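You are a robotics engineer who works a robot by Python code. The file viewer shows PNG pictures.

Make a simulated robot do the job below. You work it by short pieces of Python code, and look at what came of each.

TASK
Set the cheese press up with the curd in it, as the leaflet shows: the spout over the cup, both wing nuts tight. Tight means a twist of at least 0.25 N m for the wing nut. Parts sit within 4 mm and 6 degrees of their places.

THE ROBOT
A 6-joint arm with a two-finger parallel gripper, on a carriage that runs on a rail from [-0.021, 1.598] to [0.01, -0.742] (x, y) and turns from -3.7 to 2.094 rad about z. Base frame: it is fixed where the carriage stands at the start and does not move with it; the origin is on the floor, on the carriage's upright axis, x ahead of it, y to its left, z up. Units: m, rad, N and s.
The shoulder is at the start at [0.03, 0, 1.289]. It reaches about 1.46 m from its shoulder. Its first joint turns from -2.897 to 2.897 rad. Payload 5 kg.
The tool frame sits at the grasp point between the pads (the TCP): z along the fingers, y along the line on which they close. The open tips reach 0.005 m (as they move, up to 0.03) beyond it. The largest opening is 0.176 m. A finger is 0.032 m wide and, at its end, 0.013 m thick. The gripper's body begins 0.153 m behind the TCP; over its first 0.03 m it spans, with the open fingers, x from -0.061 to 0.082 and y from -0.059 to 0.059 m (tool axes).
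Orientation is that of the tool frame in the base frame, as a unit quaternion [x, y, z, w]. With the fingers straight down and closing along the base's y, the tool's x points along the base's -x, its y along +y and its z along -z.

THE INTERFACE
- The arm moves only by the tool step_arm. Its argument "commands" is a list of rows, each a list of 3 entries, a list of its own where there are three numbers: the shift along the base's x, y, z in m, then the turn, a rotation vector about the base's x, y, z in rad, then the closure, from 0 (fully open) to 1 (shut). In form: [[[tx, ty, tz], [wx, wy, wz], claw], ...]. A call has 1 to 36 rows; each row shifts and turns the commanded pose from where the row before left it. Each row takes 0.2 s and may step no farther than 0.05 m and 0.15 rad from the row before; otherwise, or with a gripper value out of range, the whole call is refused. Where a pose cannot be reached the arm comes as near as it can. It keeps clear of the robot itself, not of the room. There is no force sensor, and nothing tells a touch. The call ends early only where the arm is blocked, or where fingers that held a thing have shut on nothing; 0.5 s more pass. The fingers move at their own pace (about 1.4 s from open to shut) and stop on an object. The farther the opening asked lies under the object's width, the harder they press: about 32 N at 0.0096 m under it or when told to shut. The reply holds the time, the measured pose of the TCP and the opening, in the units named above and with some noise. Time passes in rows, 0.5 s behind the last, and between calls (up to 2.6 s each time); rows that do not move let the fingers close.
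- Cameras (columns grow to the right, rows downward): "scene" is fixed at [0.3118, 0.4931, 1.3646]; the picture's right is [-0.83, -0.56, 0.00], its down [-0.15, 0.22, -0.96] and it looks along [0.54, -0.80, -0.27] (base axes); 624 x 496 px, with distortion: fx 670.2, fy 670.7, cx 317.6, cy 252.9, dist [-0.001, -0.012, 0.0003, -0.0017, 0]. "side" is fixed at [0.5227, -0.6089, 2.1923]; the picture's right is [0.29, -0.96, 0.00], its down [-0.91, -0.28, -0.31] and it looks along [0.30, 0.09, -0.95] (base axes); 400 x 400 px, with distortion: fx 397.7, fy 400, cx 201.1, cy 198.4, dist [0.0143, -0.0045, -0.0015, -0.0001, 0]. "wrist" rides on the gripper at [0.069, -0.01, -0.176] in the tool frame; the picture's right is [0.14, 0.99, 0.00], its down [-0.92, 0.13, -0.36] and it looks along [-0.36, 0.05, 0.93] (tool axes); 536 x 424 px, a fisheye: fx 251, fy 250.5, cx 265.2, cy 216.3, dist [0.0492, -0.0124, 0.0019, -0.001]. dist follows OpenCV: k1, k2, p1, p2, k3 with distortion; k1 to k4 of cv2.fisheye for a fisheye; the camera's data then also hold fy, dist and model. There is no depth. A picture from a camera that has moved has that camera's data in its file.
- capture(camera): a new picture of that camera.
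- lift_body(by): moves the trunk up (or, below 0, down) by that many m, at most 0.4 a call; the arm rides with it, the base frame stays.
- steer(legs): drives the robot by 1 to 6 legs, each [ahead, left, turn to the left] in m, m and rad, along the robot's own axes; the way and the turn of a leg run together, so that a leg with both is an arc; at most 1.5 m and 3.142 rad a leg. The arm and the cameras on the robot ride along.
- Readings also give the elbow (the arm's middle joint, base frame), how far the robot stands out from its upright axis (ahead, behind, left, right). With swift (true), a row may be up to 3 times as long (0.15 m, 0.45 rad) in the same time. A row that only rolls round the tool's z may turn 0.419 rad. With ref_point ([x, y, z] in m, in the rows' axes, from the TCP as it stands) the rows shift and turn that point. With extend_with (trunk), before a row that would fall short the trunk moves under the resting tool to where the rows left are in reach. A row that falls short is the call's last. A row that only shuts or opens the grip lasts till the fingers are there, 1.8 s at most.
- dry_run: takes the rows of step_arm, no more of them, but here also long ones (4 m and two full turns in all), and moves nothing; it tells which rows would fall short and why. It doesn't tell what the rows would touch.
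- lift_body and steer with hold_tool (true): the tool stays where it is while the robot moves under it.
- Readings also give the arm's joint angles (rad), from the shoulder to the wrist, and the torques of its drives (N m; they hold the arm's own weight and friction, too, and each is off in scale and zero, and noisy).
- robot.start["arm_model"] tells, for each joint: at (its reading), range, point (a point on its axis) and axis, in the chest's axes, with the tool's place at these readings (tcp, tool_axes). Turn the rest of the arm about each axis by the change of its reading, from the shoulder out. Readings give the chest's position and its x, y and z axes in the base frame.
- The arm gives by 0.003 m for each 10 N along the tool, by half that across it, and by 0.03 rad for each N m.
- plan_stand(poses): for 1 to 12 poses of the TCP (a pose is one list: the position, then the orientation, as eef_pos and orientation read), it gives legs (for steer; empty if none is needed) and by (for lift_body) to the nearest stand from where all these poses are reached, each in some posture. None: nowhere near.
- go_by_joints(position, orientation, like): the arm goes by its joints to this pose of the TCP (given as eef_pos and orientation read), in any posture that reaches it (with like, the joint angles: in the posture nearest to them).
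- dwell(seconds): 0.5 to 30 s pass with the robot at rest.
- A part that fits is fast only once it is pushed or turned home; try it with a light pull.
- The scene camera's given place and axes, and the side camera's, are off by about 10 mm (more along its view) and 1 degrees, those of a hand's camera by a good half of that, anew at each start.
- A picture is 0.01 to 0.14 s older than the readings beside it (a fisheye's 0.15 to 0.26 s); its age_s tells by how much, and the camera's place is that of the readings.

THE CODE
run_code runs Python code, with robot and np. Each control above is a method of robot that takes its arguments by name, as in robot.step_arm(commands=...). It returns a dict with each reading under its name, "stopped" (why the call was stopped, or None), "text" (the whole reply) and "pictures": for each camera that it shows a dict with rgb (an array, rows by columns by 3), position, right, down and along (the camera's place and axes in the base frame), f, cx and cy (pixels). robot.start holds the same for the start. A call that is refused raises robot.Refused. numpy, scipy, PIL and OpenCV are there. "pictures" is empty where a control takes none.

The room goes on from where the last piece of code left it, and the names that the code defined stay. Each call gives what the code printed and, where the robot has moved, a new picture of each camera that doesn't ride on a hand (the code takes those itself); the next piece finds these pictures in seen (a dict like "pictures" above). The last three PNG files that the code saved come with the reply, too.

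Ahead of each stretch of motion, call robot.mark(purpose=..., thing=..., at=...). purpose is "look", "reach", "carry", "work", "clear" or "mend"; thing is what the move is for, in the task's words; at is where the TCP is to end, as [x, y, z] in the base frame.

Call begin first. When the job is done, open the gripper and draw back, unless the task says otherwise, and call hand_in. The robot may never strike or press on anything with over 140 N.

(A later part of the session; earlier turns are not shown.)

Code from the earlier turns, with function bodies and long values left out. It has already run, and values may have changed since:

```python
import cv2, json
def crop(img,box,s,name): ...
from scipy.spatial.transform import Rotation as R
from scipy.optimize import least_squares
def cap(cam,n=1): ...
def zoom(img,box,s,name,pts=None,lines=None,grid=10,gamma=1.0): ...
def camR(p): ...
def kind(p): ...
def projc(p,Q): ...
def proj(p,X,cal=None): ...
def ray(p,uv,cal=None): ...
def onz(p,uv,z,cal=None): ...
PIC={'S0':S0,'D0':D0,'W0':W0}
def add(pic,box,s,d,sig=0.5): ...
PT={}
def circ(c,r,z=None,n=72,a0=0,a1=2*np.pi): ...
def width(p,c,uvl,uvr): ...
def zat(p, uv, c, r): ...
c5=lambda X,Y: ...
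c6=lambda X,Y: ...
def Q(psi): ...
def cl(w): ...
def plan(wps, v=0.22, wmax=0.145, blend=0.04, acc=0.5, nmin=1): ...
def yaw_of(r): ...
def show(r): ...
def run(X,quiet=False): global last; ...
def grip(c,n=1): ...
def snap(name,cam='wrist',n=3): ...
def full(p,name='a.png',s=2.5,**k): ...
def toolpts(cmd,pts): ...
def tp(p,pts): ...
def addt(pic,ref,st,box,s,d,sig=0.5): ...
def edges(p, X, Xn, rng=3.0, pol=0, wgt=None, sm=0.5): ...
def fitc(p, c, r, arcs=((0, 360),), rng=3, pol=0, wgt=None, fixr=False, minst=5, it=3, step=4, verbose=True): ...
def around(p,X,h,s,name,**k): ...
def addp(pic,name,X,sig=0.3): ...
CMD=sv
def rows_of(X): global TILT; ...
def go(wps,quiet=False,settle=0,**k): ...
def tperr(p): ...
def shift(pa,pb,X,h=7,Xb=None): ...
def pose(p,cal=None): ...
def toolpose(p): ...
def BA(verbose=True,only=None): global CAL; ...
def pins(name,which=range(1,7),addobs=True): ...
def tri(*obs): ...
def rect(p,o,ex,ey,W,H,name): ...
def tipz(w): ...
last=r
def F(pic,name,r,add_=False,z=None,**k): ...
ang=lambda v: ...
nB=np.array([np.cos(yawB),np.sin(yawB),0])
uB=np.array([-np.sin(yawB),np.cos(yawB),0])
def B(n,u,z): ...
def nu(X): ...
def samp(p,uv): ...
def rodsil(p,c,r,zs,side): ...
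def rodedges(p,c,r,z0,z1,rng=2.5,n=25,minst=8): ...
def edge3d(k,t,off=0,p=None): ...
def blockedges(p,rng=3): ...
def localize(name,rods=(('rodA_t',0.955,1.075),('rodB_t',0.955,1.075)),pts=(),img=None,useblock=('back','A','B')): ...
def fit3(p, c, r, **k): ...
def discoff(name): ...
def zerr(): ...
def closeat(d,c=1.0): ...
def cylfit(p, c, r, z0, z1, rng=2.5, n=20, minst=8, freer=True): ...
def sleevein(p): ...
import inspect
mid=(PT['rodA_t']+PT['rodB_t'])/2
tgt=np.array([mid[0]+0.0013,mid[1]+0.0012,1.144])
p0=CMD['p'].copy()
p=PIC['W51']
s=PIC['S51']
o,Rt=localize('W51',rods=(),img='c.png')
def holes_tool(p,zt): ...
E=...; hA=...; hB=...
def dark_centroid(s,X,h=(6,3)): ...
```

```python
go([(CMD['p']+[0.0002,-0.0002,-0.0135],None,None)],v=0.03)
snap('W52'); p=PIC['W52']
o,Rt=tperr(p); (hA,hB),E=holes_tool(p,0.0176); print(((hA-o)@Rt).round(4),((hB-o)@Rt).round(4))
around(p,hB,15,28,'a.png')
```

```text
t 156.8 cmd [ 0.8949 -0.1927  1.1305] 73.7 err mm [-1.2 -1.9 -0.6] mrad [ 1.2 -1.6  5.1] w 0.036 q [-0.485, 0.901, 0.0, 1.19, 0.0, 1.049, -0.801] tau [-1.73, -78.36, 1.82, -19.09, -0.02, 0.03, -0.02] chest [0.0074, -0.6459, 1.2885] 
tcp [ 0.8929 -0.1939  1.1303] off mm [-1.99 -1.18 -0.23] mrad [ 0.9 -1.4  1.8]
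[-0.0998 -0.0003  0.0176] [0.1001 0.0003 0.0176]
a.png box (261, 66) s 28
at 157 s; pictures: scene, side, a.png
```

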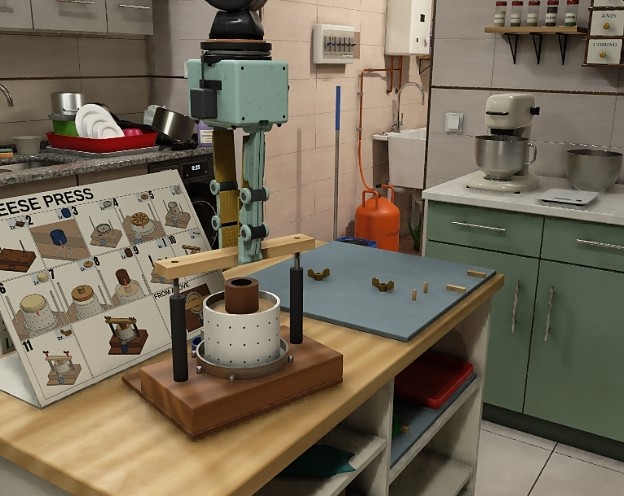

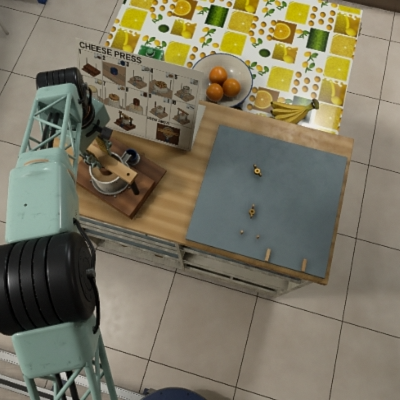

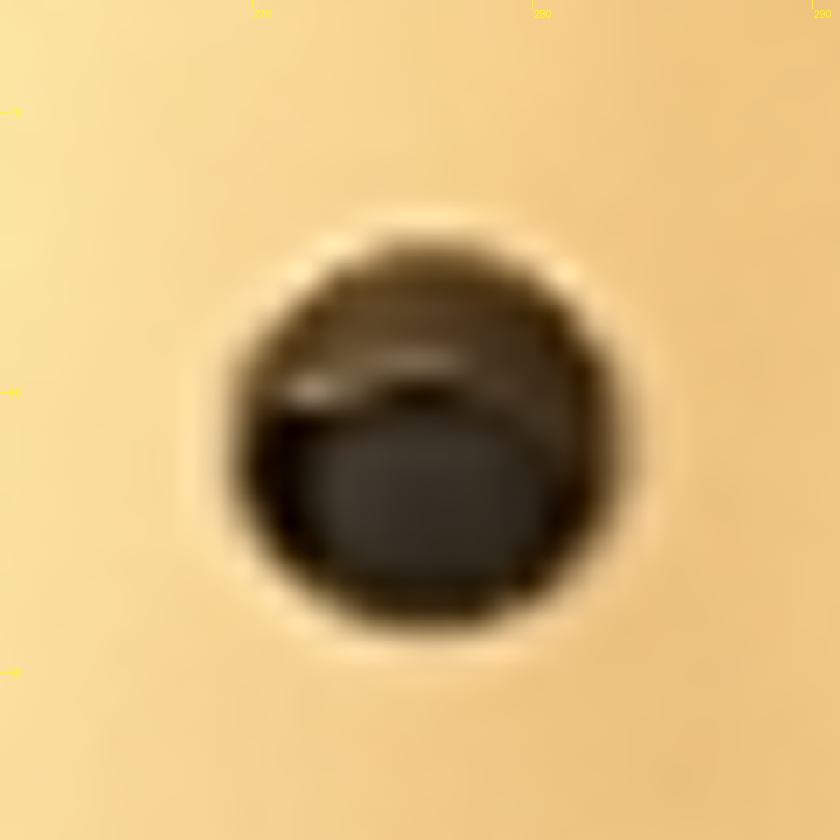

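```python
go([([CMD['p'][0],CMD['p'][1],1.0972],None,None)],v=0.05)
snap('W53'); p=PIC['W53']; snap('S53','scene')
o,Rt=tperr(p)
full(p,'a.png')
around(PIC['S53'],mid-[0,0,0.03],(90,50),8,'b.png')
```

```text
t 158.1 cmd [ 0.8949 -0.1927  1.0972] 73.7 err mm [-0.7 -0.2 11. ] mrad [ 6.  -8.  -0.9] w 0.036 q [-0.483, 0.916, 0.0, 1.208, 0.005, 1.009, -0.805] tau [-1.81, -59.41, 1.23, -11.11, 0.18, -0.58, -0.05] chest [0.007, -0.6486, 1.2891] 
tcp [ 0.8933 -0.1934  1.1071] off mm [-1.58 -0.7   9.92] mrad [ 8.2 -4.8  1.5]
b.png box (150, 225) s 8
at 158 s; pictures: scene, side, a.png, b.png
```

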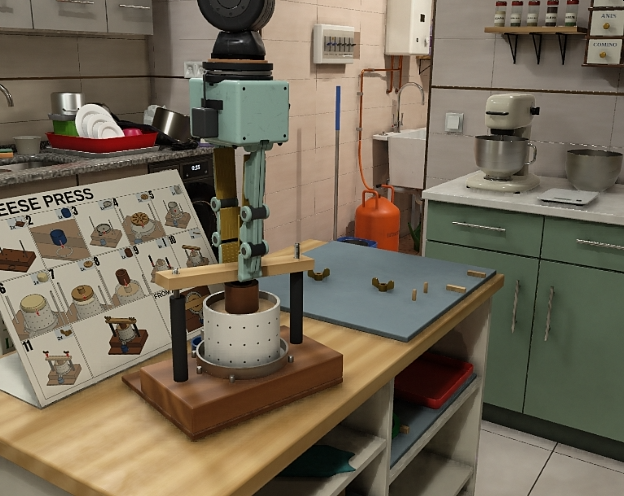

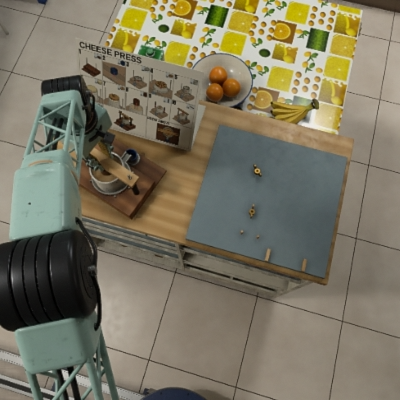

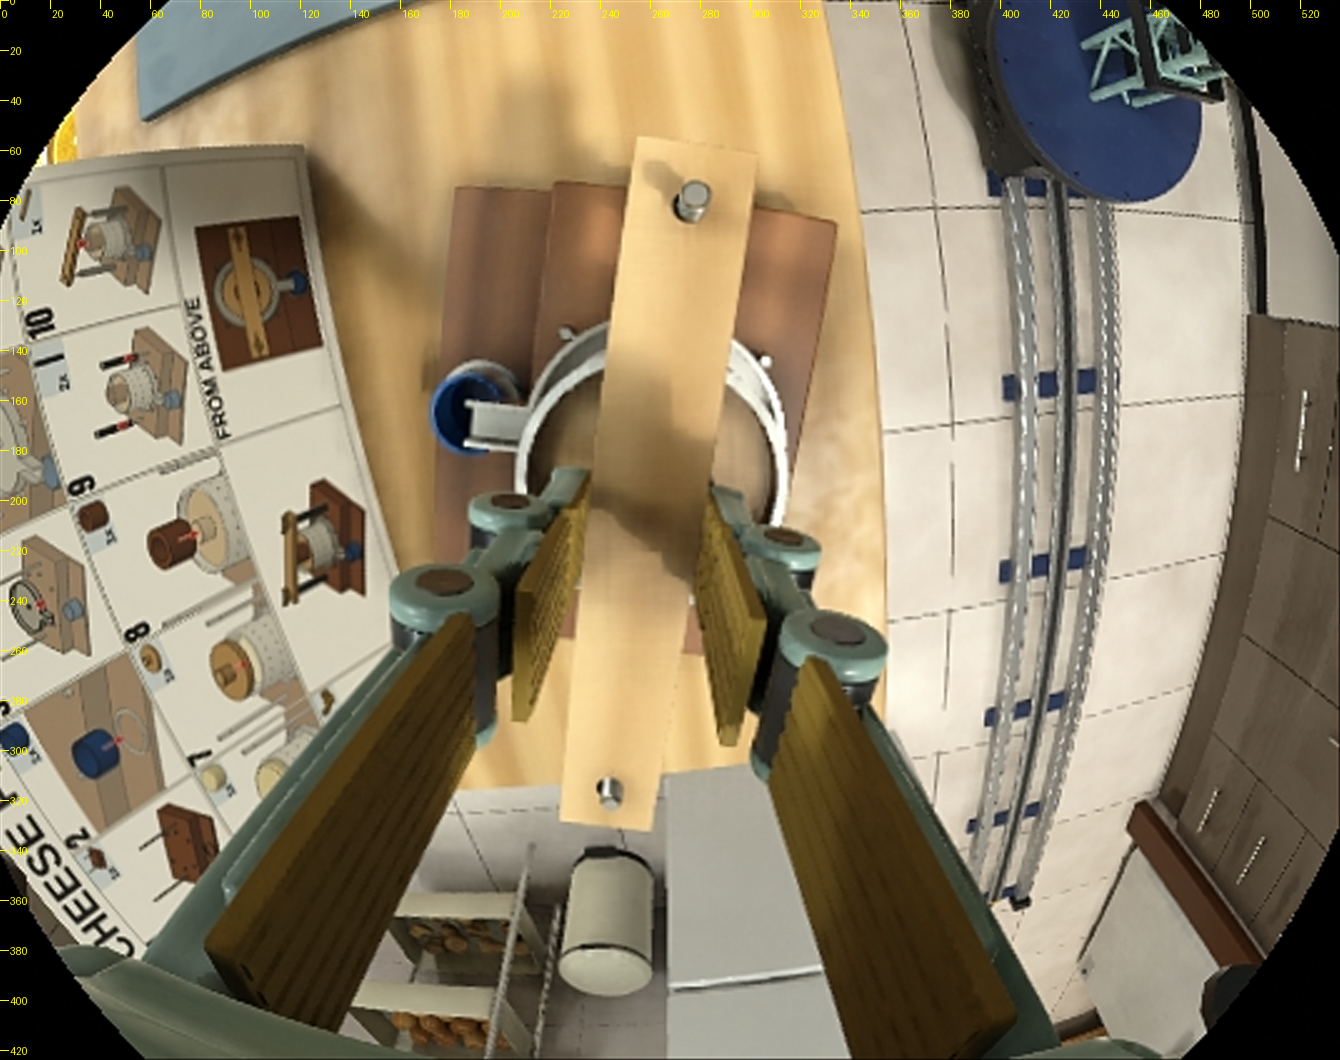

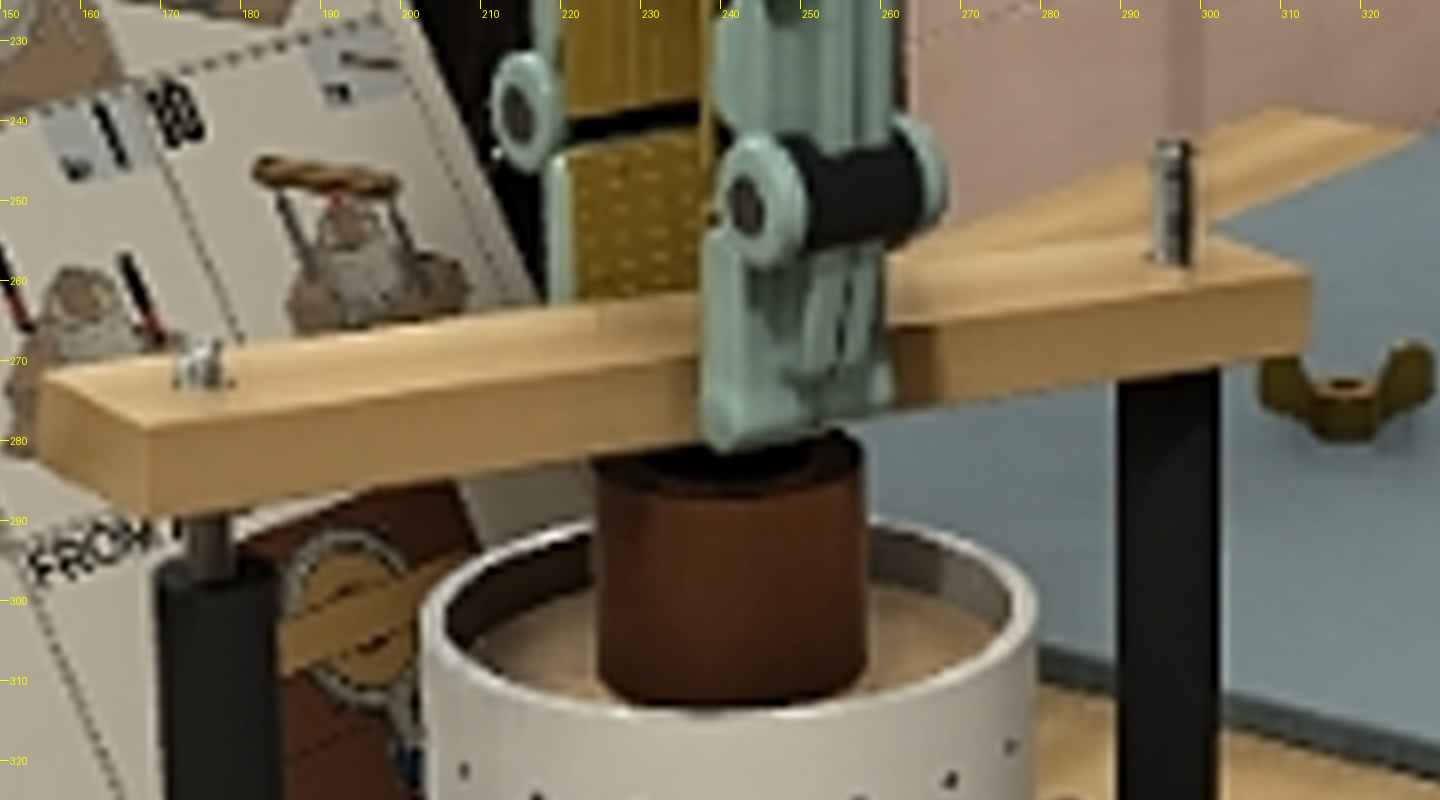

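```python
p=PIC['W53']; s=PIC['S53']
o,Rt=localize('W53',rods=())
def rodl(p,nm,zs): return [proj(p,circ(PT[nm],0.004,z)) for z in zs]
around(p,PT['rodA_t'],18,24,'a.png')
around(p,PT['rodB_t'],18,24,'b.png')
print(proj(p,PT['rodA_t']),proj(p,PT['rodB_t']))
from PIL import Image
ims=[]
for nm in ('S0','S49','S51','S53'):
    row=[]
    for r in ('rodA_t','rodB_t'):
        u=proj(PIC[nm],PT[r]).astype(int); row.append(cv2.resize(PIC[nm]['rgb'][u[1]-6:u[1]+36,u[0]-10:u[0]+11],None,fx=9,fy=9*2,interpolation=cv2.INTER_CUBIC))
    ims.append(np.hstack(row))
Image.fromarray(np.hstack(ims)).save('c.png')
for X in (np.r_[PT['rodA_t'][:2],0.95],np.r_[PT['rodB_t'][:2],0.95]):
    print(shift(PIC['S49'],s,X,9))
```

```text
loc W53 [ 0.65 -0.54  0.12 -0.24 -0.39 -0.02] sd [0.37 0.37 0.51 0.91 0.92 0.96] n 49 med 0.17
tcp [ 0.894  -0.194   1.1072] off mm [-0.86 -1.29 10.02] mrad [ 8.  -5.1  1.5]
a.png box (225, 303) s 24
b.png box (259, 59) s 24
[243.96492831 321.70266691] [277.81859301  77.34187956]
(array([-0.01,  0.  ], dtype=float32), 1.0)
(array([ 0.01, -0.01], dtype=float32), 0.999)
at 158 s; pictures: a.png, b.png, c.png
```

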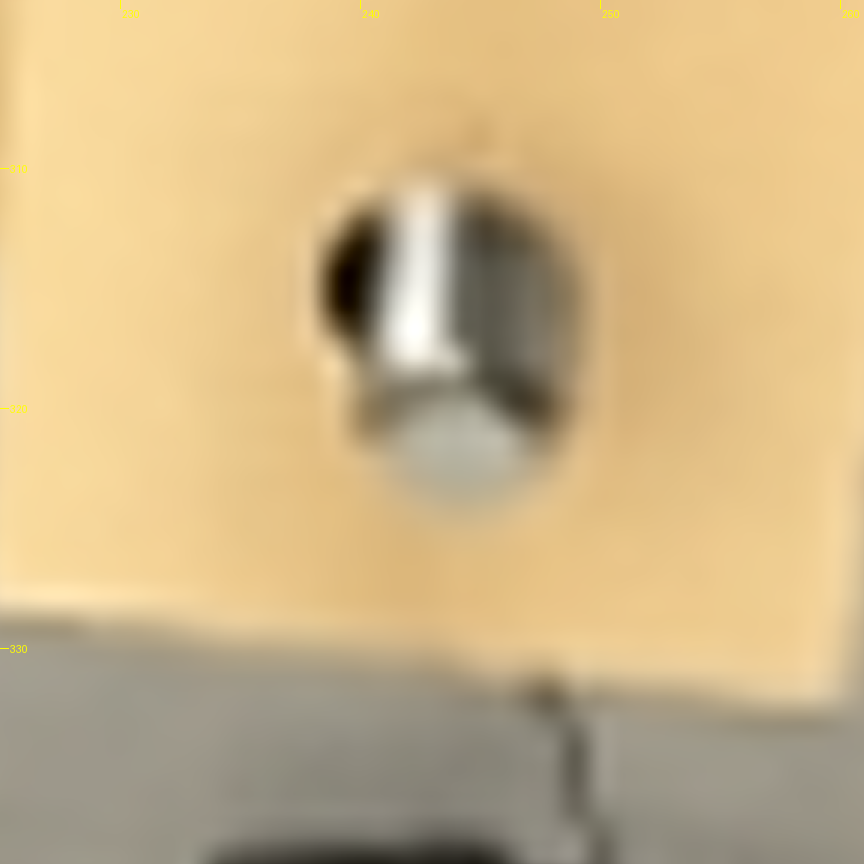

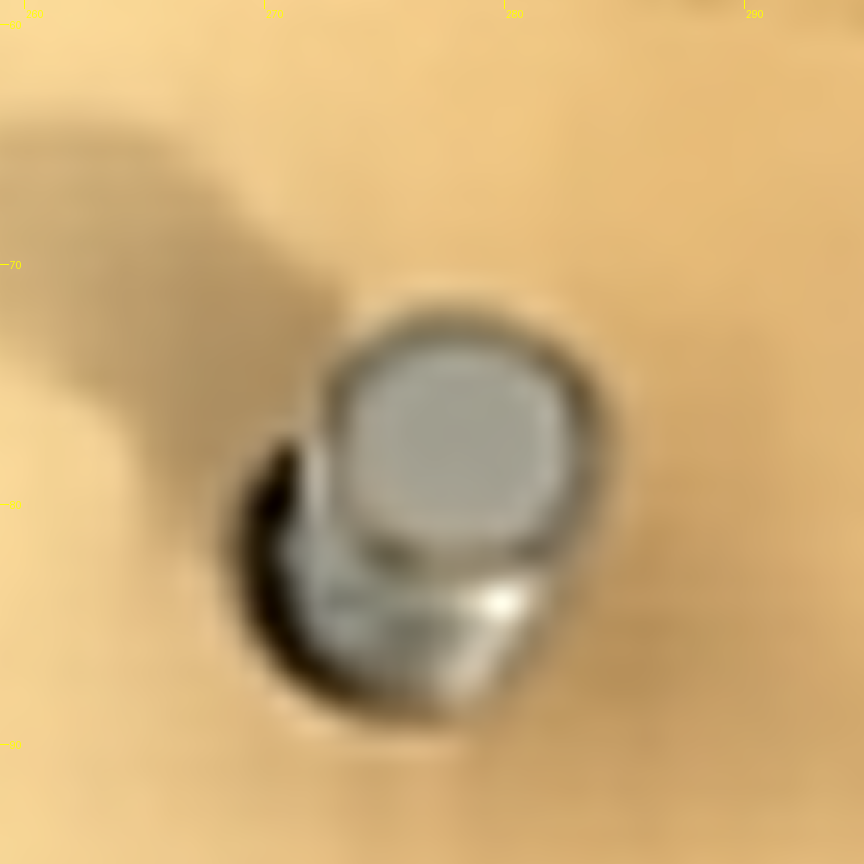

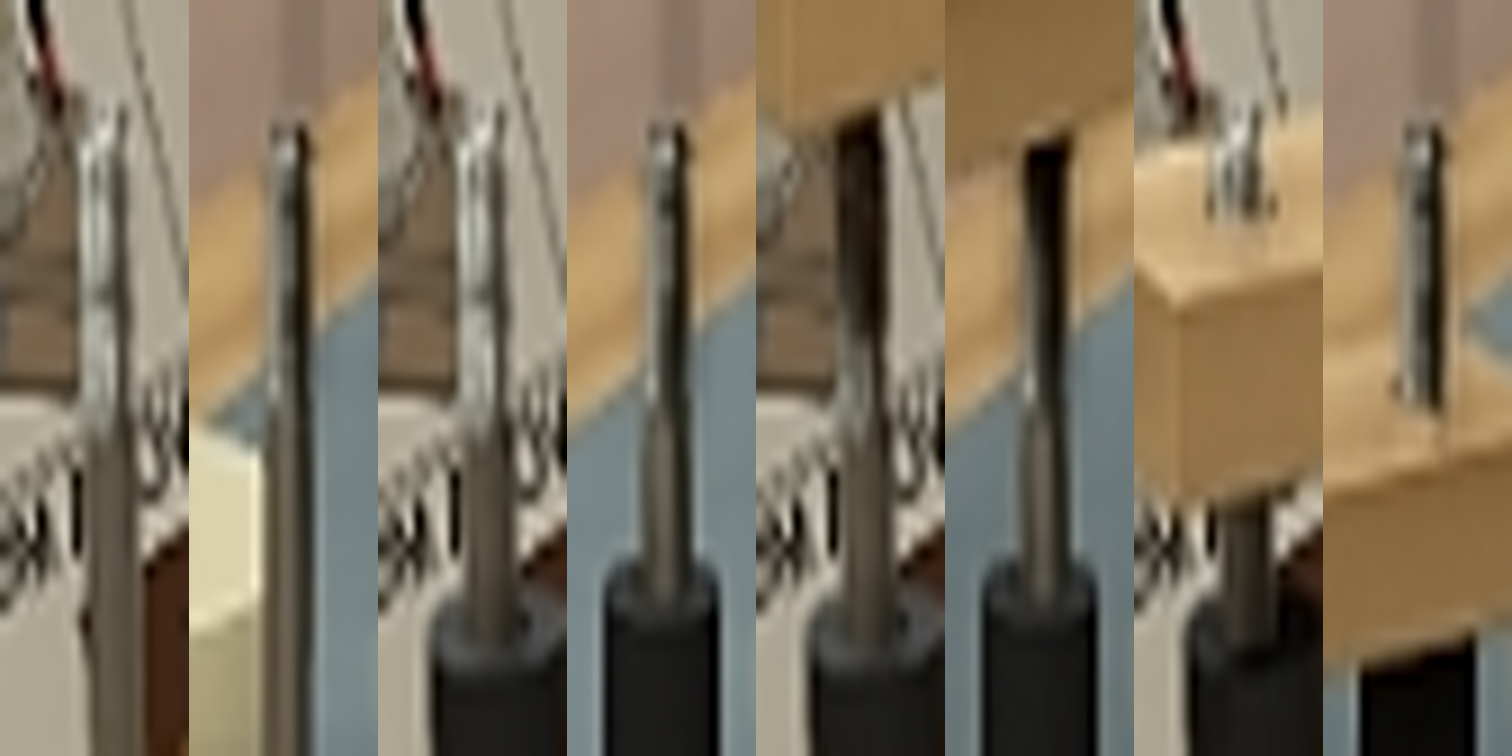

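```python
def barpts(L,W):
    P=[];D=[]
    for sy in (-1,1):
        for x in np.r_[np.linspace(-0.116,-0.07,14),np.linspace(0.03,0.116,24)]: P.append([x,sy*W,0]); D.append([1e-4,0,0])
    for sx in (-1,1):
        for y in np.linspace(-0.014,0.014,14): P.append([sx*L,y,0]); D.append([0,1e-4,0])
    return np.array(P),np.array(D)
def barfit(p,x0,free,rng=4):
    o,Rt=toolpose(p); x=np.array(x0,float)
    def W3(x,d=0):
        P,D=barpts(x[6],x[7]); return o+(R.from_rotvec(x[3:6]).apply(P+d*D)+x[:3])@Rt.T
    for it in range(4):
        e,n,st=edges(p,W3(x),W3(x,1),rng if it==0 else 2 if it==1 else 1.2,0,None); m=st>4
        def f(y):
            z=x.copy(); z[free]=y; return ((proj(p,W3(z))-e)*n).sum(1)[m]
        x[free]=least_squares(f,x[free],loss='cauchy',f_scale=.3,x_scale=1e-3).x
    print('bar',(x*1000).round(2),m.sum(),np.median(abs(f(x[free]))).round(2)); return x,e[m]
x51,e=barfit(PIC['W51'],[0.00015,0,0.0176,0,0,0.003,0.12,0.018],[0,1,5,6,7],2)
x0=x51.copy(); x0[4]=-0.075
x53,e=barfit(PIC['W53'],x0,[0,1,2,4,5],4)
full(PIC['W53'],'a.png',pts=e)
o,Rt=toolpose(PIC['W53'])
Rb=Rt@R.from_rotvec(x53[3:6]).as_matrix(); ob=o+Rt@x53[:3]
print('bar normal',-Rb[:,2], 'tilt deg',np.degrees(np.arccos(-Rb[2,2])))
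for nm,sx in (('rodA_t',-0.1),('rodB_t',0.1)):
    for dz in (0,0.0145):
        h=ob+Rb@[sx,0,dz]; d=h-PT[nm]; print(nm,dz,'z',h[2].round(4),'n,u mm',(d[:2]@nB[:2]*1000).round(2),(d[:2]@uB[:2]*1000).round(2))
print(nB,uB)
import dis
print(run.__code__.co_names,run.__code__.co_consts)
```

```text
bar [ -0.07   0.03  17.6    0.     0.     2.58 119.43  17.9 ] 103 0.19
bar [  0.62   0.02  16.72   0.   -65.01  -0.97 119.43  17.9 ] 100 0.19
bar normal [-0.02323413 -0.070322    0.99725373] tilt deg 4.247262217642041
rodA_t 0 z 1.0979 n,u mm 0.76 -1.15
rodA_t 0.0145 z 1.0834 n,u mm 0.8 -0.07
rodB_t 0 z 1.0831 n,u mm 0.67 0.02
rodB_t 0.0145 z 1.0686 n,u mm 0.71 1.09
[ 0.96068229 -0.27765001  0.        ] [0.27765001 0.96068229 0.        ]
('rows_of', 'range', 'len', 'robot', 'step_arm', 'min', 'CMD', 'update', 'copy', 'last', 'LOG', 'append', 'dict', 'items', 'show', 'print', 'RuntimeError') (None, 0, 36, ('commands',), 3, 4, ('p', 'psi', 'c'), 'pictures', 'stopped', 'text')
at 158 s; pictures: a.png
```

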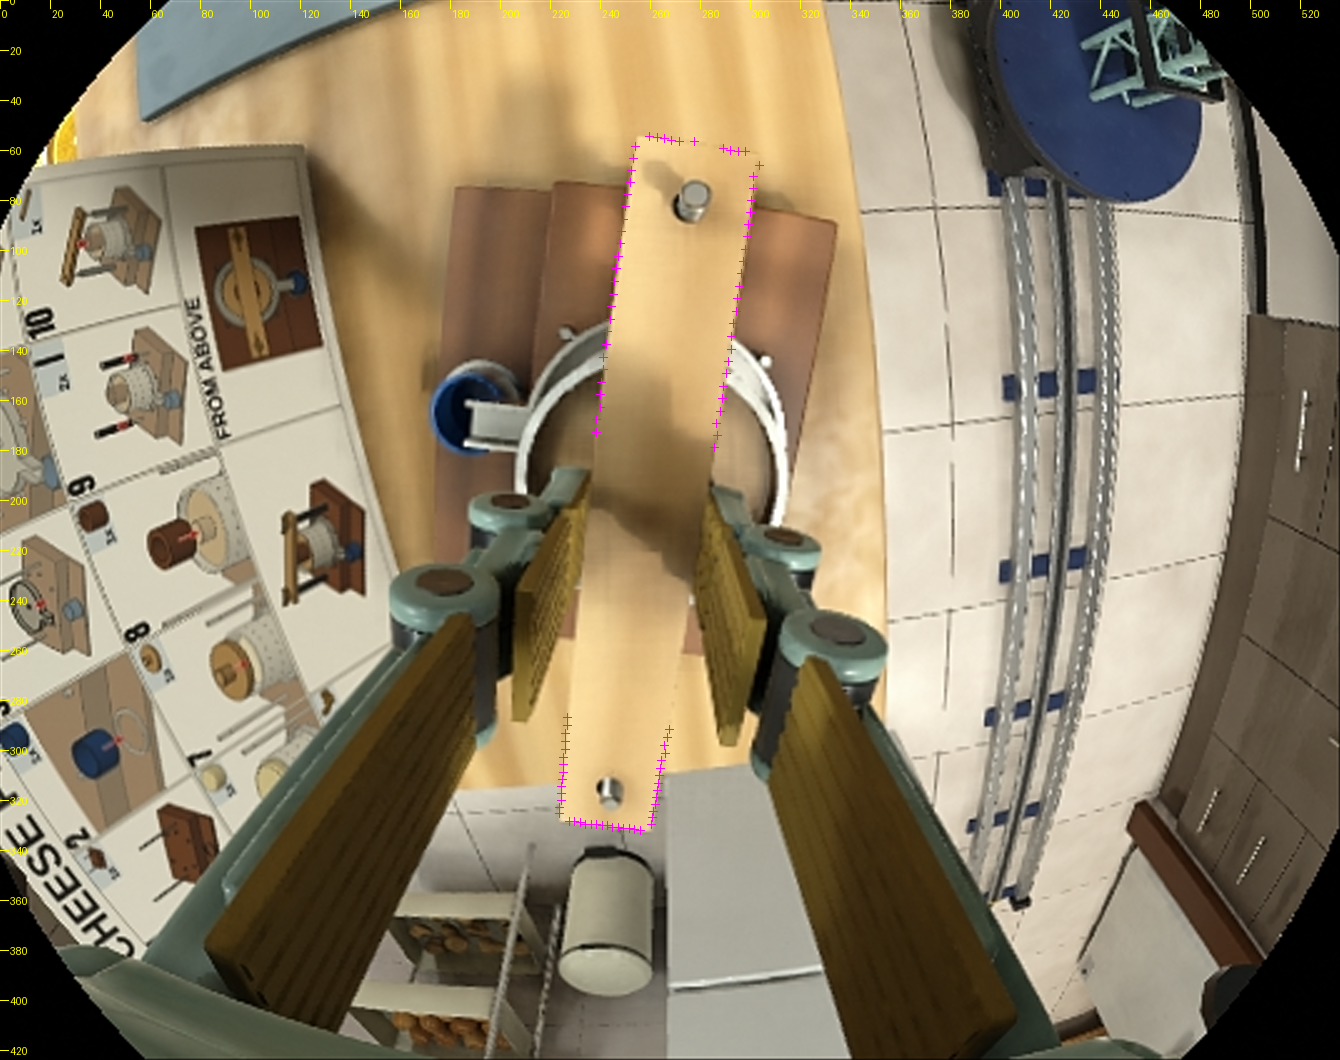

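```python
ACC=np.zeros(3)
def mv(segs,settle=0):
    global ACC,last
    rows=[]
    for d,w,n in segs:
        for i in range(n): rows.append([[float(a) for a in np.array(d)/n],[float(a) for a in np.array(w)/n],float(CMD['c'])])
    rows+= [[[0,0,0],[0,0,0],float(CMD['c'])]]*settle
    r=robot.step_arm(commands=rows); last=r
    for d,w,n in segs: CMD['p']=CMD['p']+d; ACC=ACC+[w[0],w[1],0]; CMD['psi']+=w[2]
    show(r); print('stopped',r['stopped']); return r
def barcheck(name,x0,th=0.0145):
    snap(name); p=PIC[name]; o,Rt=localize(name,rods=())
    x,e=barfit(p,x0,[0,1,2,4,5],3)
    Rb=Rt@R.from_rotvec(x[3:6]).as_matrix(); ob=o+Rt@x[:3]
    print('tilt deg',np.degrees(np.arccos(-Rb[2,2])).round(2))
    for nm,sx in (('rodA_t',-0.1),('rodB_t',0.1)):
        for dz in (0,th):
            h=ob+Rb@[sx,0,dz]; d=h-PT[nm]; print(nm,dz,'z',h[2].round(4),'n,u mm',(d[:2]@nB[:2]*1000).round(2),(d[:2]@uB[:2]*1000).round(2))
    around(p,PT['rodA_t'],22,20,'a.png'); around(p,PT['rodB_t'],22,20,'b.png')
    return x
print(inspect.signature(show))
robot.mark(purpose='mend',thing='cross bar',at=[0.8934,-0.193,1.099])
Z=np.array([0,0,1.])
mv([(Z*0.009-nB*0.0002,[0,0,0],1),(Z*(1.1125-1.0972-0.009)+uB*0.0009,-nB*0.033,2)],settle=1)
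x54=barcheck('W54',x53)
```

```text
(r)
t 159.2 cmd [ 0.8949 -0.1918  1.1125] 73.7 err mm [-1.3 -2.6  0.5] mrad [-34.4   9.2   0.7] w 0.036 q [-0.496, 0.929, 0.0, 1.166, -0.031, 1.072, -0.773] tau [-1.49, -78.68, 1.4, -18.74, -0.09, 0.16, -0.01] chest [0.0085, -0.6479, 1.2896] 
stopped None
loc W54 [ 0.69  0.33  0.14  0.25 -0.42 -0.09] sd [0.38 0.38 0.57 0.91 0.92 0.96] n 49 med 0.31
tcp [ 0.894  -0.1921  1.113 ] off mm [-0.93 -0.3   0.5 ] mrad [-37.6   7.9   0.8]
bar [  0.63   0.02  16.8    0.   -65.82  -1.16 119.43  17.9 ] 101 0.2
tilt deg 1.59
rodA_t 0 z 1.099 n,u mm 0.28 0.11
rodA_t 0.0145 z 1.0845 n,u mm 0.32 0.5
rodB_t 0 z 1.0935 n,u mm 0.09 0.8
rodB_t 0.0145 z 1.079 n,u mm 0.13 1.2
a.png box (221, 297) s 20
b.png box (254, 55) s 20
at 159 s; pictures: scene, side, a.png, b.png
```

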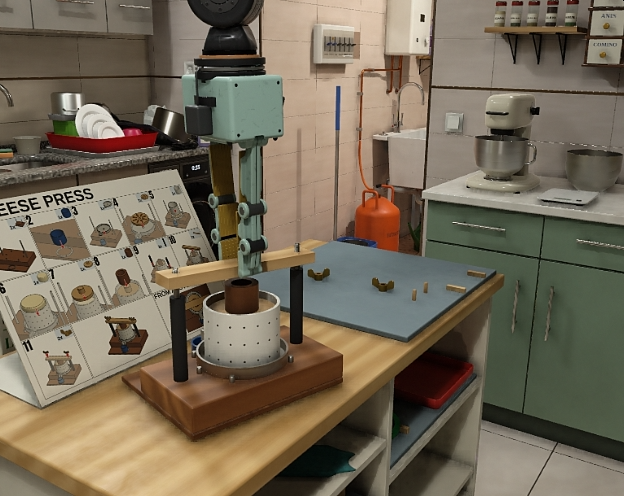

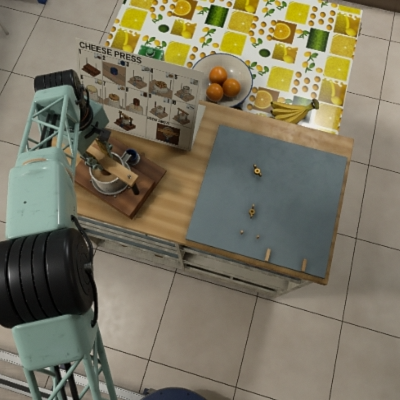

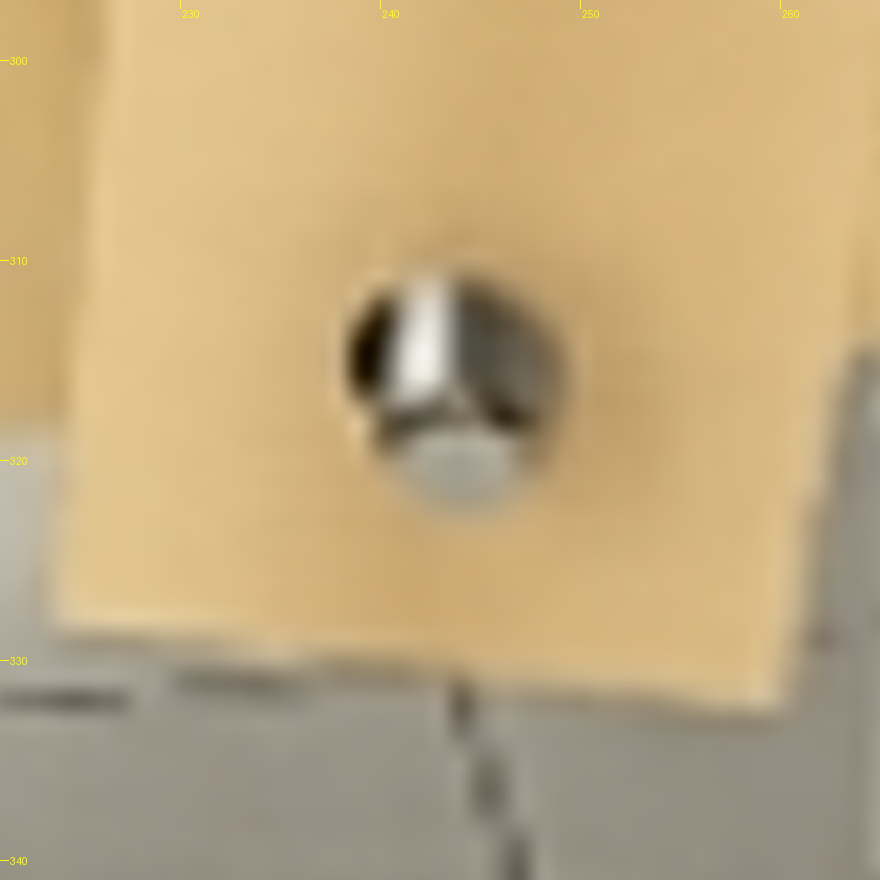

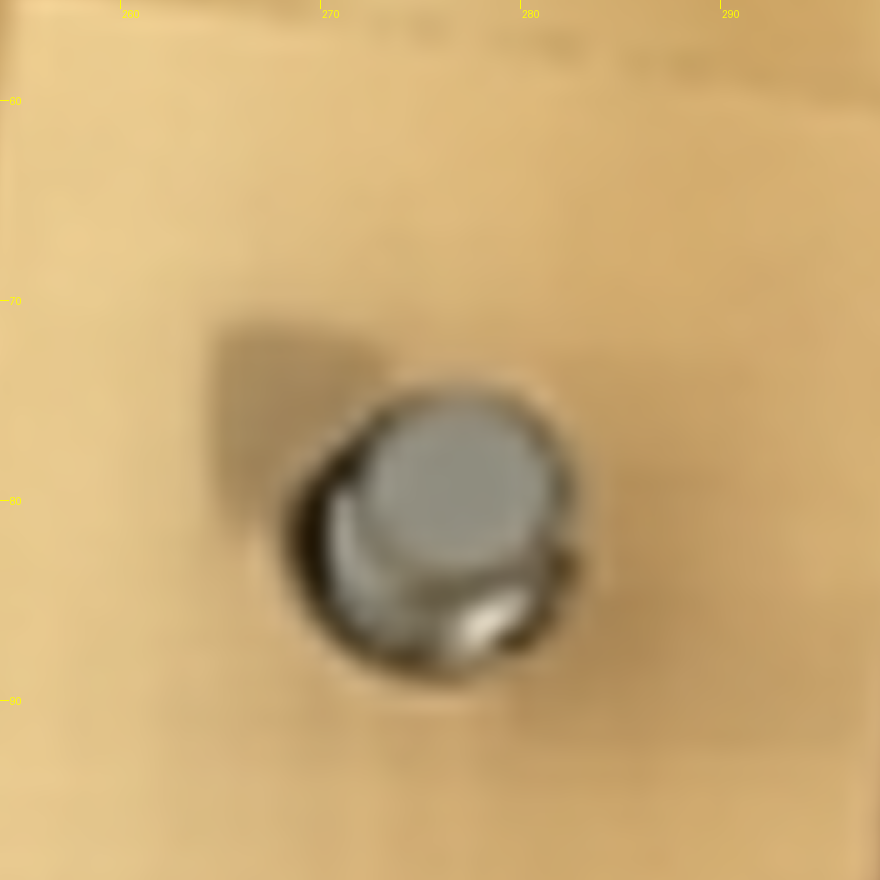

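```python
def tipuv(p,uv0,rad):
    # centroid of the rod's grey end face
    im=cv2.resize(p['rgb'],None,fx=8,fy=8,interpolation=cv2.INTER_CUBIC).astype(float); uv=np.array(uv0,float)
    for it in range(3):
        c=(uv+0.5)*8-0.5; yy,xx=np.mgrid[int(c[1]-rad*8):int(c[1]+rad*8)+1,int(c[0]-rad*8):int(c[0]+rad*8)+1]
        col=im[int(c[1]),int(c[0])]; m=(np.abs(im[yy,xx]-col).max(2)<22).astype(np.uint8)
        n,l=cv2.connectedComponents(m); m=l==l[l.shape[0]//2,l.shape[1]//2]
        uv=(np.array([xx[m].mean(),yy[m].mean()])+0.5)/8-0.5
    return uv
def rel(name,x,uvA,uvB,th=0.0145):
    p=PIC[name]; o,Rt=toolpose(p)
    Rb=Rt@R.from_rotvec(x[3:6]).as_matrix(); ob=o+Rt@x[:3]
    for nm,hx,hy,uv,rad in (('rodA_t',-0.09973,-0.00007,uvA,4),('rodB_t',0.10017,0.0,uvB,5.6)):
        uv=tipuv(p,uv,rad); t=onz(p,uv,1.105); print(name,nm,uv.round(2),proj(p,PT[nm]).round(2))
        for dz in (0,th):
            h=ob+Rb@[hx,hy,dz]; d=h-t; print('   ',dz,'n,u mm',(d[:2]@nB[:2]*1000).round(2),(d[:2]@uB[:2]*1000).round(2))
rel('W53',x53,(244.2,321.7),(278,77.5))
rel('W54',x54,(244.2,320.3),(277.1,79.3))
```

```text
W53 rodA_t [244.11 322.22] [243.96 321.7 ]
    0 n,u mm 1.02 -1.98
    0.0145 n,u mm 1.06 -0.91
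W53 rodB_t [278.09  77.72] [277.82  77.34]
    0 n,u mm 0.88 -0.33
    0.0145 n,u mm 0.92 0.74
W54 rodA_t [244.04 320.56] [243.7  319.65]
    0 n,u mm 0.76 -1.18
    0.0145 n,u mm 0.8 -0.78
W54 rodB_t [276.24  79.86] [276.49  77.99]
    0 n,u mm 0.11 -0.67
    0.0145 n,u mm 0.15 -0.27
at 159 s; pictures: none, as the robot has not moved
```

```python
mv([(-nB*0.0009+uB*0.0003,[0,0,0],1),(Z*0,[0,0,0],1),(-Z*0.003+uB*0.0006,-nB*0.026,3)])
x55=barcheck('W55',x54)
```

```text
t 160.7 cmd [ 0.8943 -0.1907  1.1095] 73.7 err mm [ 0.2 -1.1  0.8] mrad [-60.4  17.2  -0.9] w 0.036 q [-0.503, 0.944, 0.0, 1.138, -0.049, 1.105, -0.757] tau [-1.41, -78.73, 2.13, -18.26, -0.08, 0.25, -0.04] chest [0.0082, -0.6481, 1.2896] 
stopped None
loc W55 [ 0.66  0.55  0.21  0.36 -0.4  -0.2 ] sd [0.38 0.38 0.53 0.91 0.92 0.96] n 48 med 0.29
tcp [ 0.8935 -0.1914  1.1099] off mm [-0.8  -0.72  0.41] mrad [-58.9  16.9   1.7]
bar [  0.68   0.05  16.73   0.   -66.12  -1.37 119.43  17.9 ] 99 0.19
tilt deg 0.28
rodA_t 0 z 1.0937 n,u mm -0.55 0.26
rodA_t 0.0145 z 1.0792 n,u mm -0.54 0.33
rodB_t 0 z 1.0928 n,u mm -0.56 0.88
rodB_t 0.0145 z 1.0783 n,u mm -0.55 0.95
a.png box (220, 301) s 20
b.png box (253, 55) s 20
at 161 s; pictures: scene, side, a.png, b.png
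```

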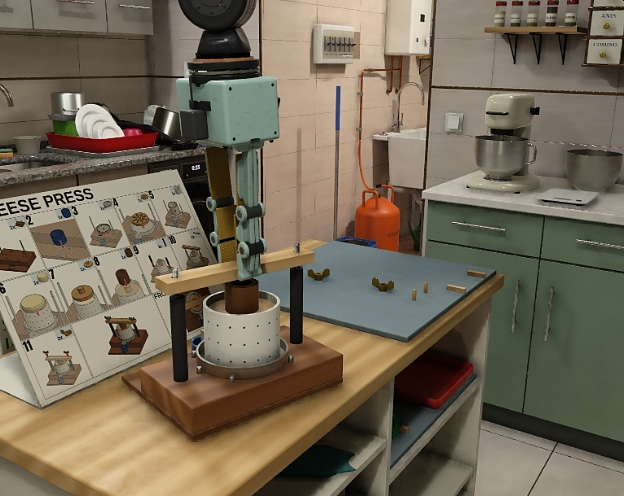

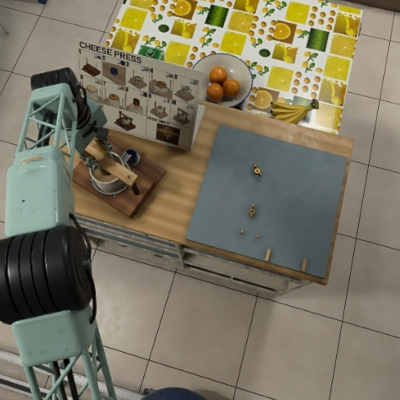

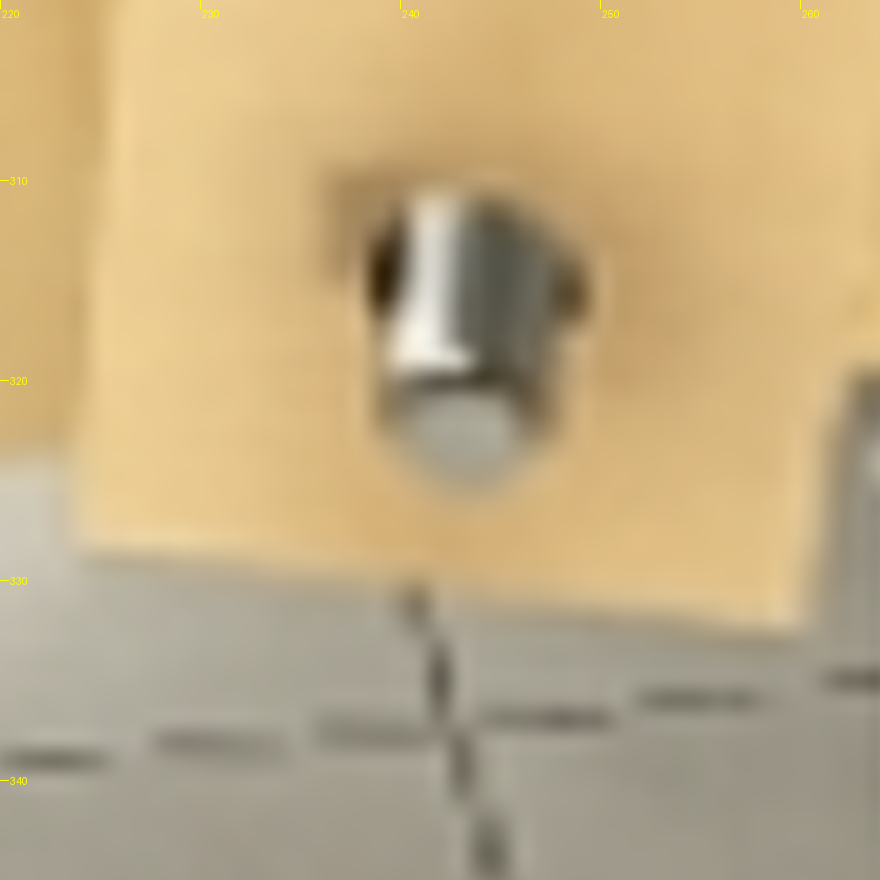

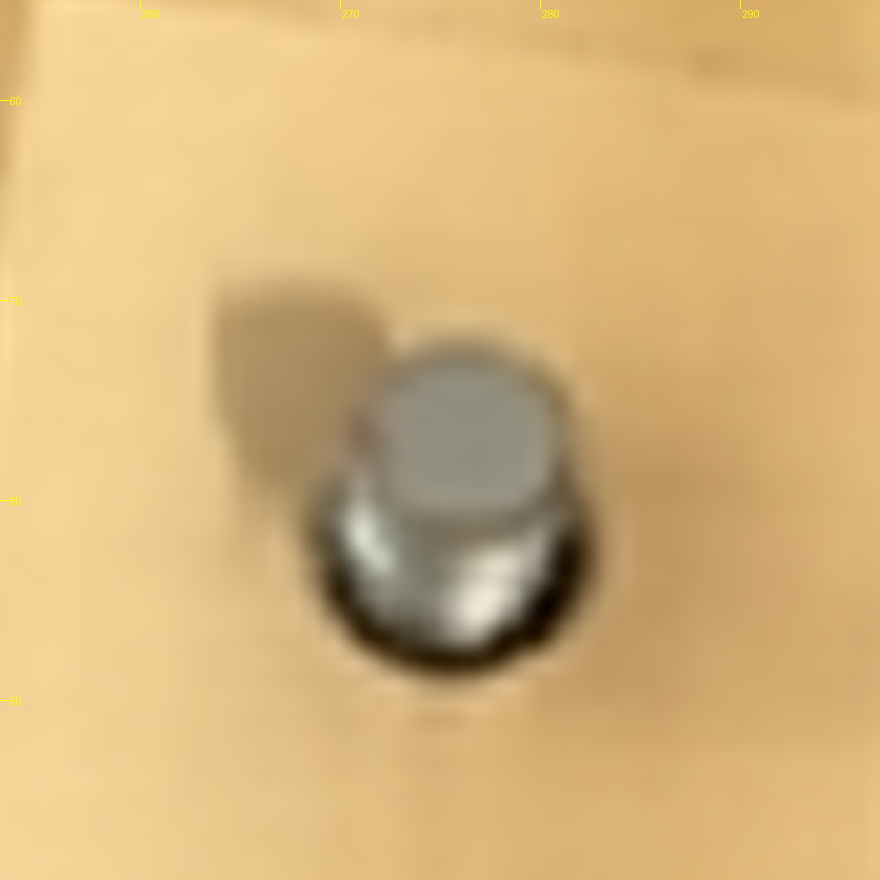

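```python
robot.mark(purpose='carry',thing='cross bar',at=[0.8934,-0.1915,1.0983])
mv([(-Z*0.0112,[0,0,0],3)])
x56=barcheck('W56',x55)
snap('S56','scene'); around(PIC['S56'],mid-[0,0,0.03],(90,50),8,'c.png')
```

```text
t 161.7 cmd [ 0.8943 -0.1907  1.0983] 73.7 err mm [-0.7 -1.4  0.7] mrad [-64.8  16.4   1.9] w 0.036 q [-0.504, 0.951, 0.0, 1.147, -0.054, 1.089, -0.756] tau [-1.48, -78.2, 1.24, -16.48, 0.08, -0.18, -0.15] chest [0.0084, -0.6479, 1.2897] 
stopped None
loc W56 [ 0.31 -1.32 -0.46 -0.79 -0.19  0.02] sd [0.37 0.37 0.53 0.91 0.92 0.96] n 50 med 0.17
tcp [ 0.893  -0.1919  1.0996] off mm [-1.33 -1.23  1.25] mrad [-64.1  15.6   0.1]
bar [  0.53   0.04  16.71   0.   -64.44  -1.22 119.43  17.9 ] 97 0.19
tilt deg 0.19
rodA_t 0 z 1.0828 n,u mm -0.7 -0.31
rodA_t 0.0145 z 1.0683 n,u mm -0.66 -0.33
rodB_t 0 z 1.0831 n,u mm -1.03 0.31
rodB_t 0.0145 z 1.0686 n,u mm -0.98 0.28
a.png box (219, 309) s 20
b.png box (253, 52) s 20
c.png box (150, 225) s 8
at 162 s; pictures: scene, side, a.png, b.png, c.png
```

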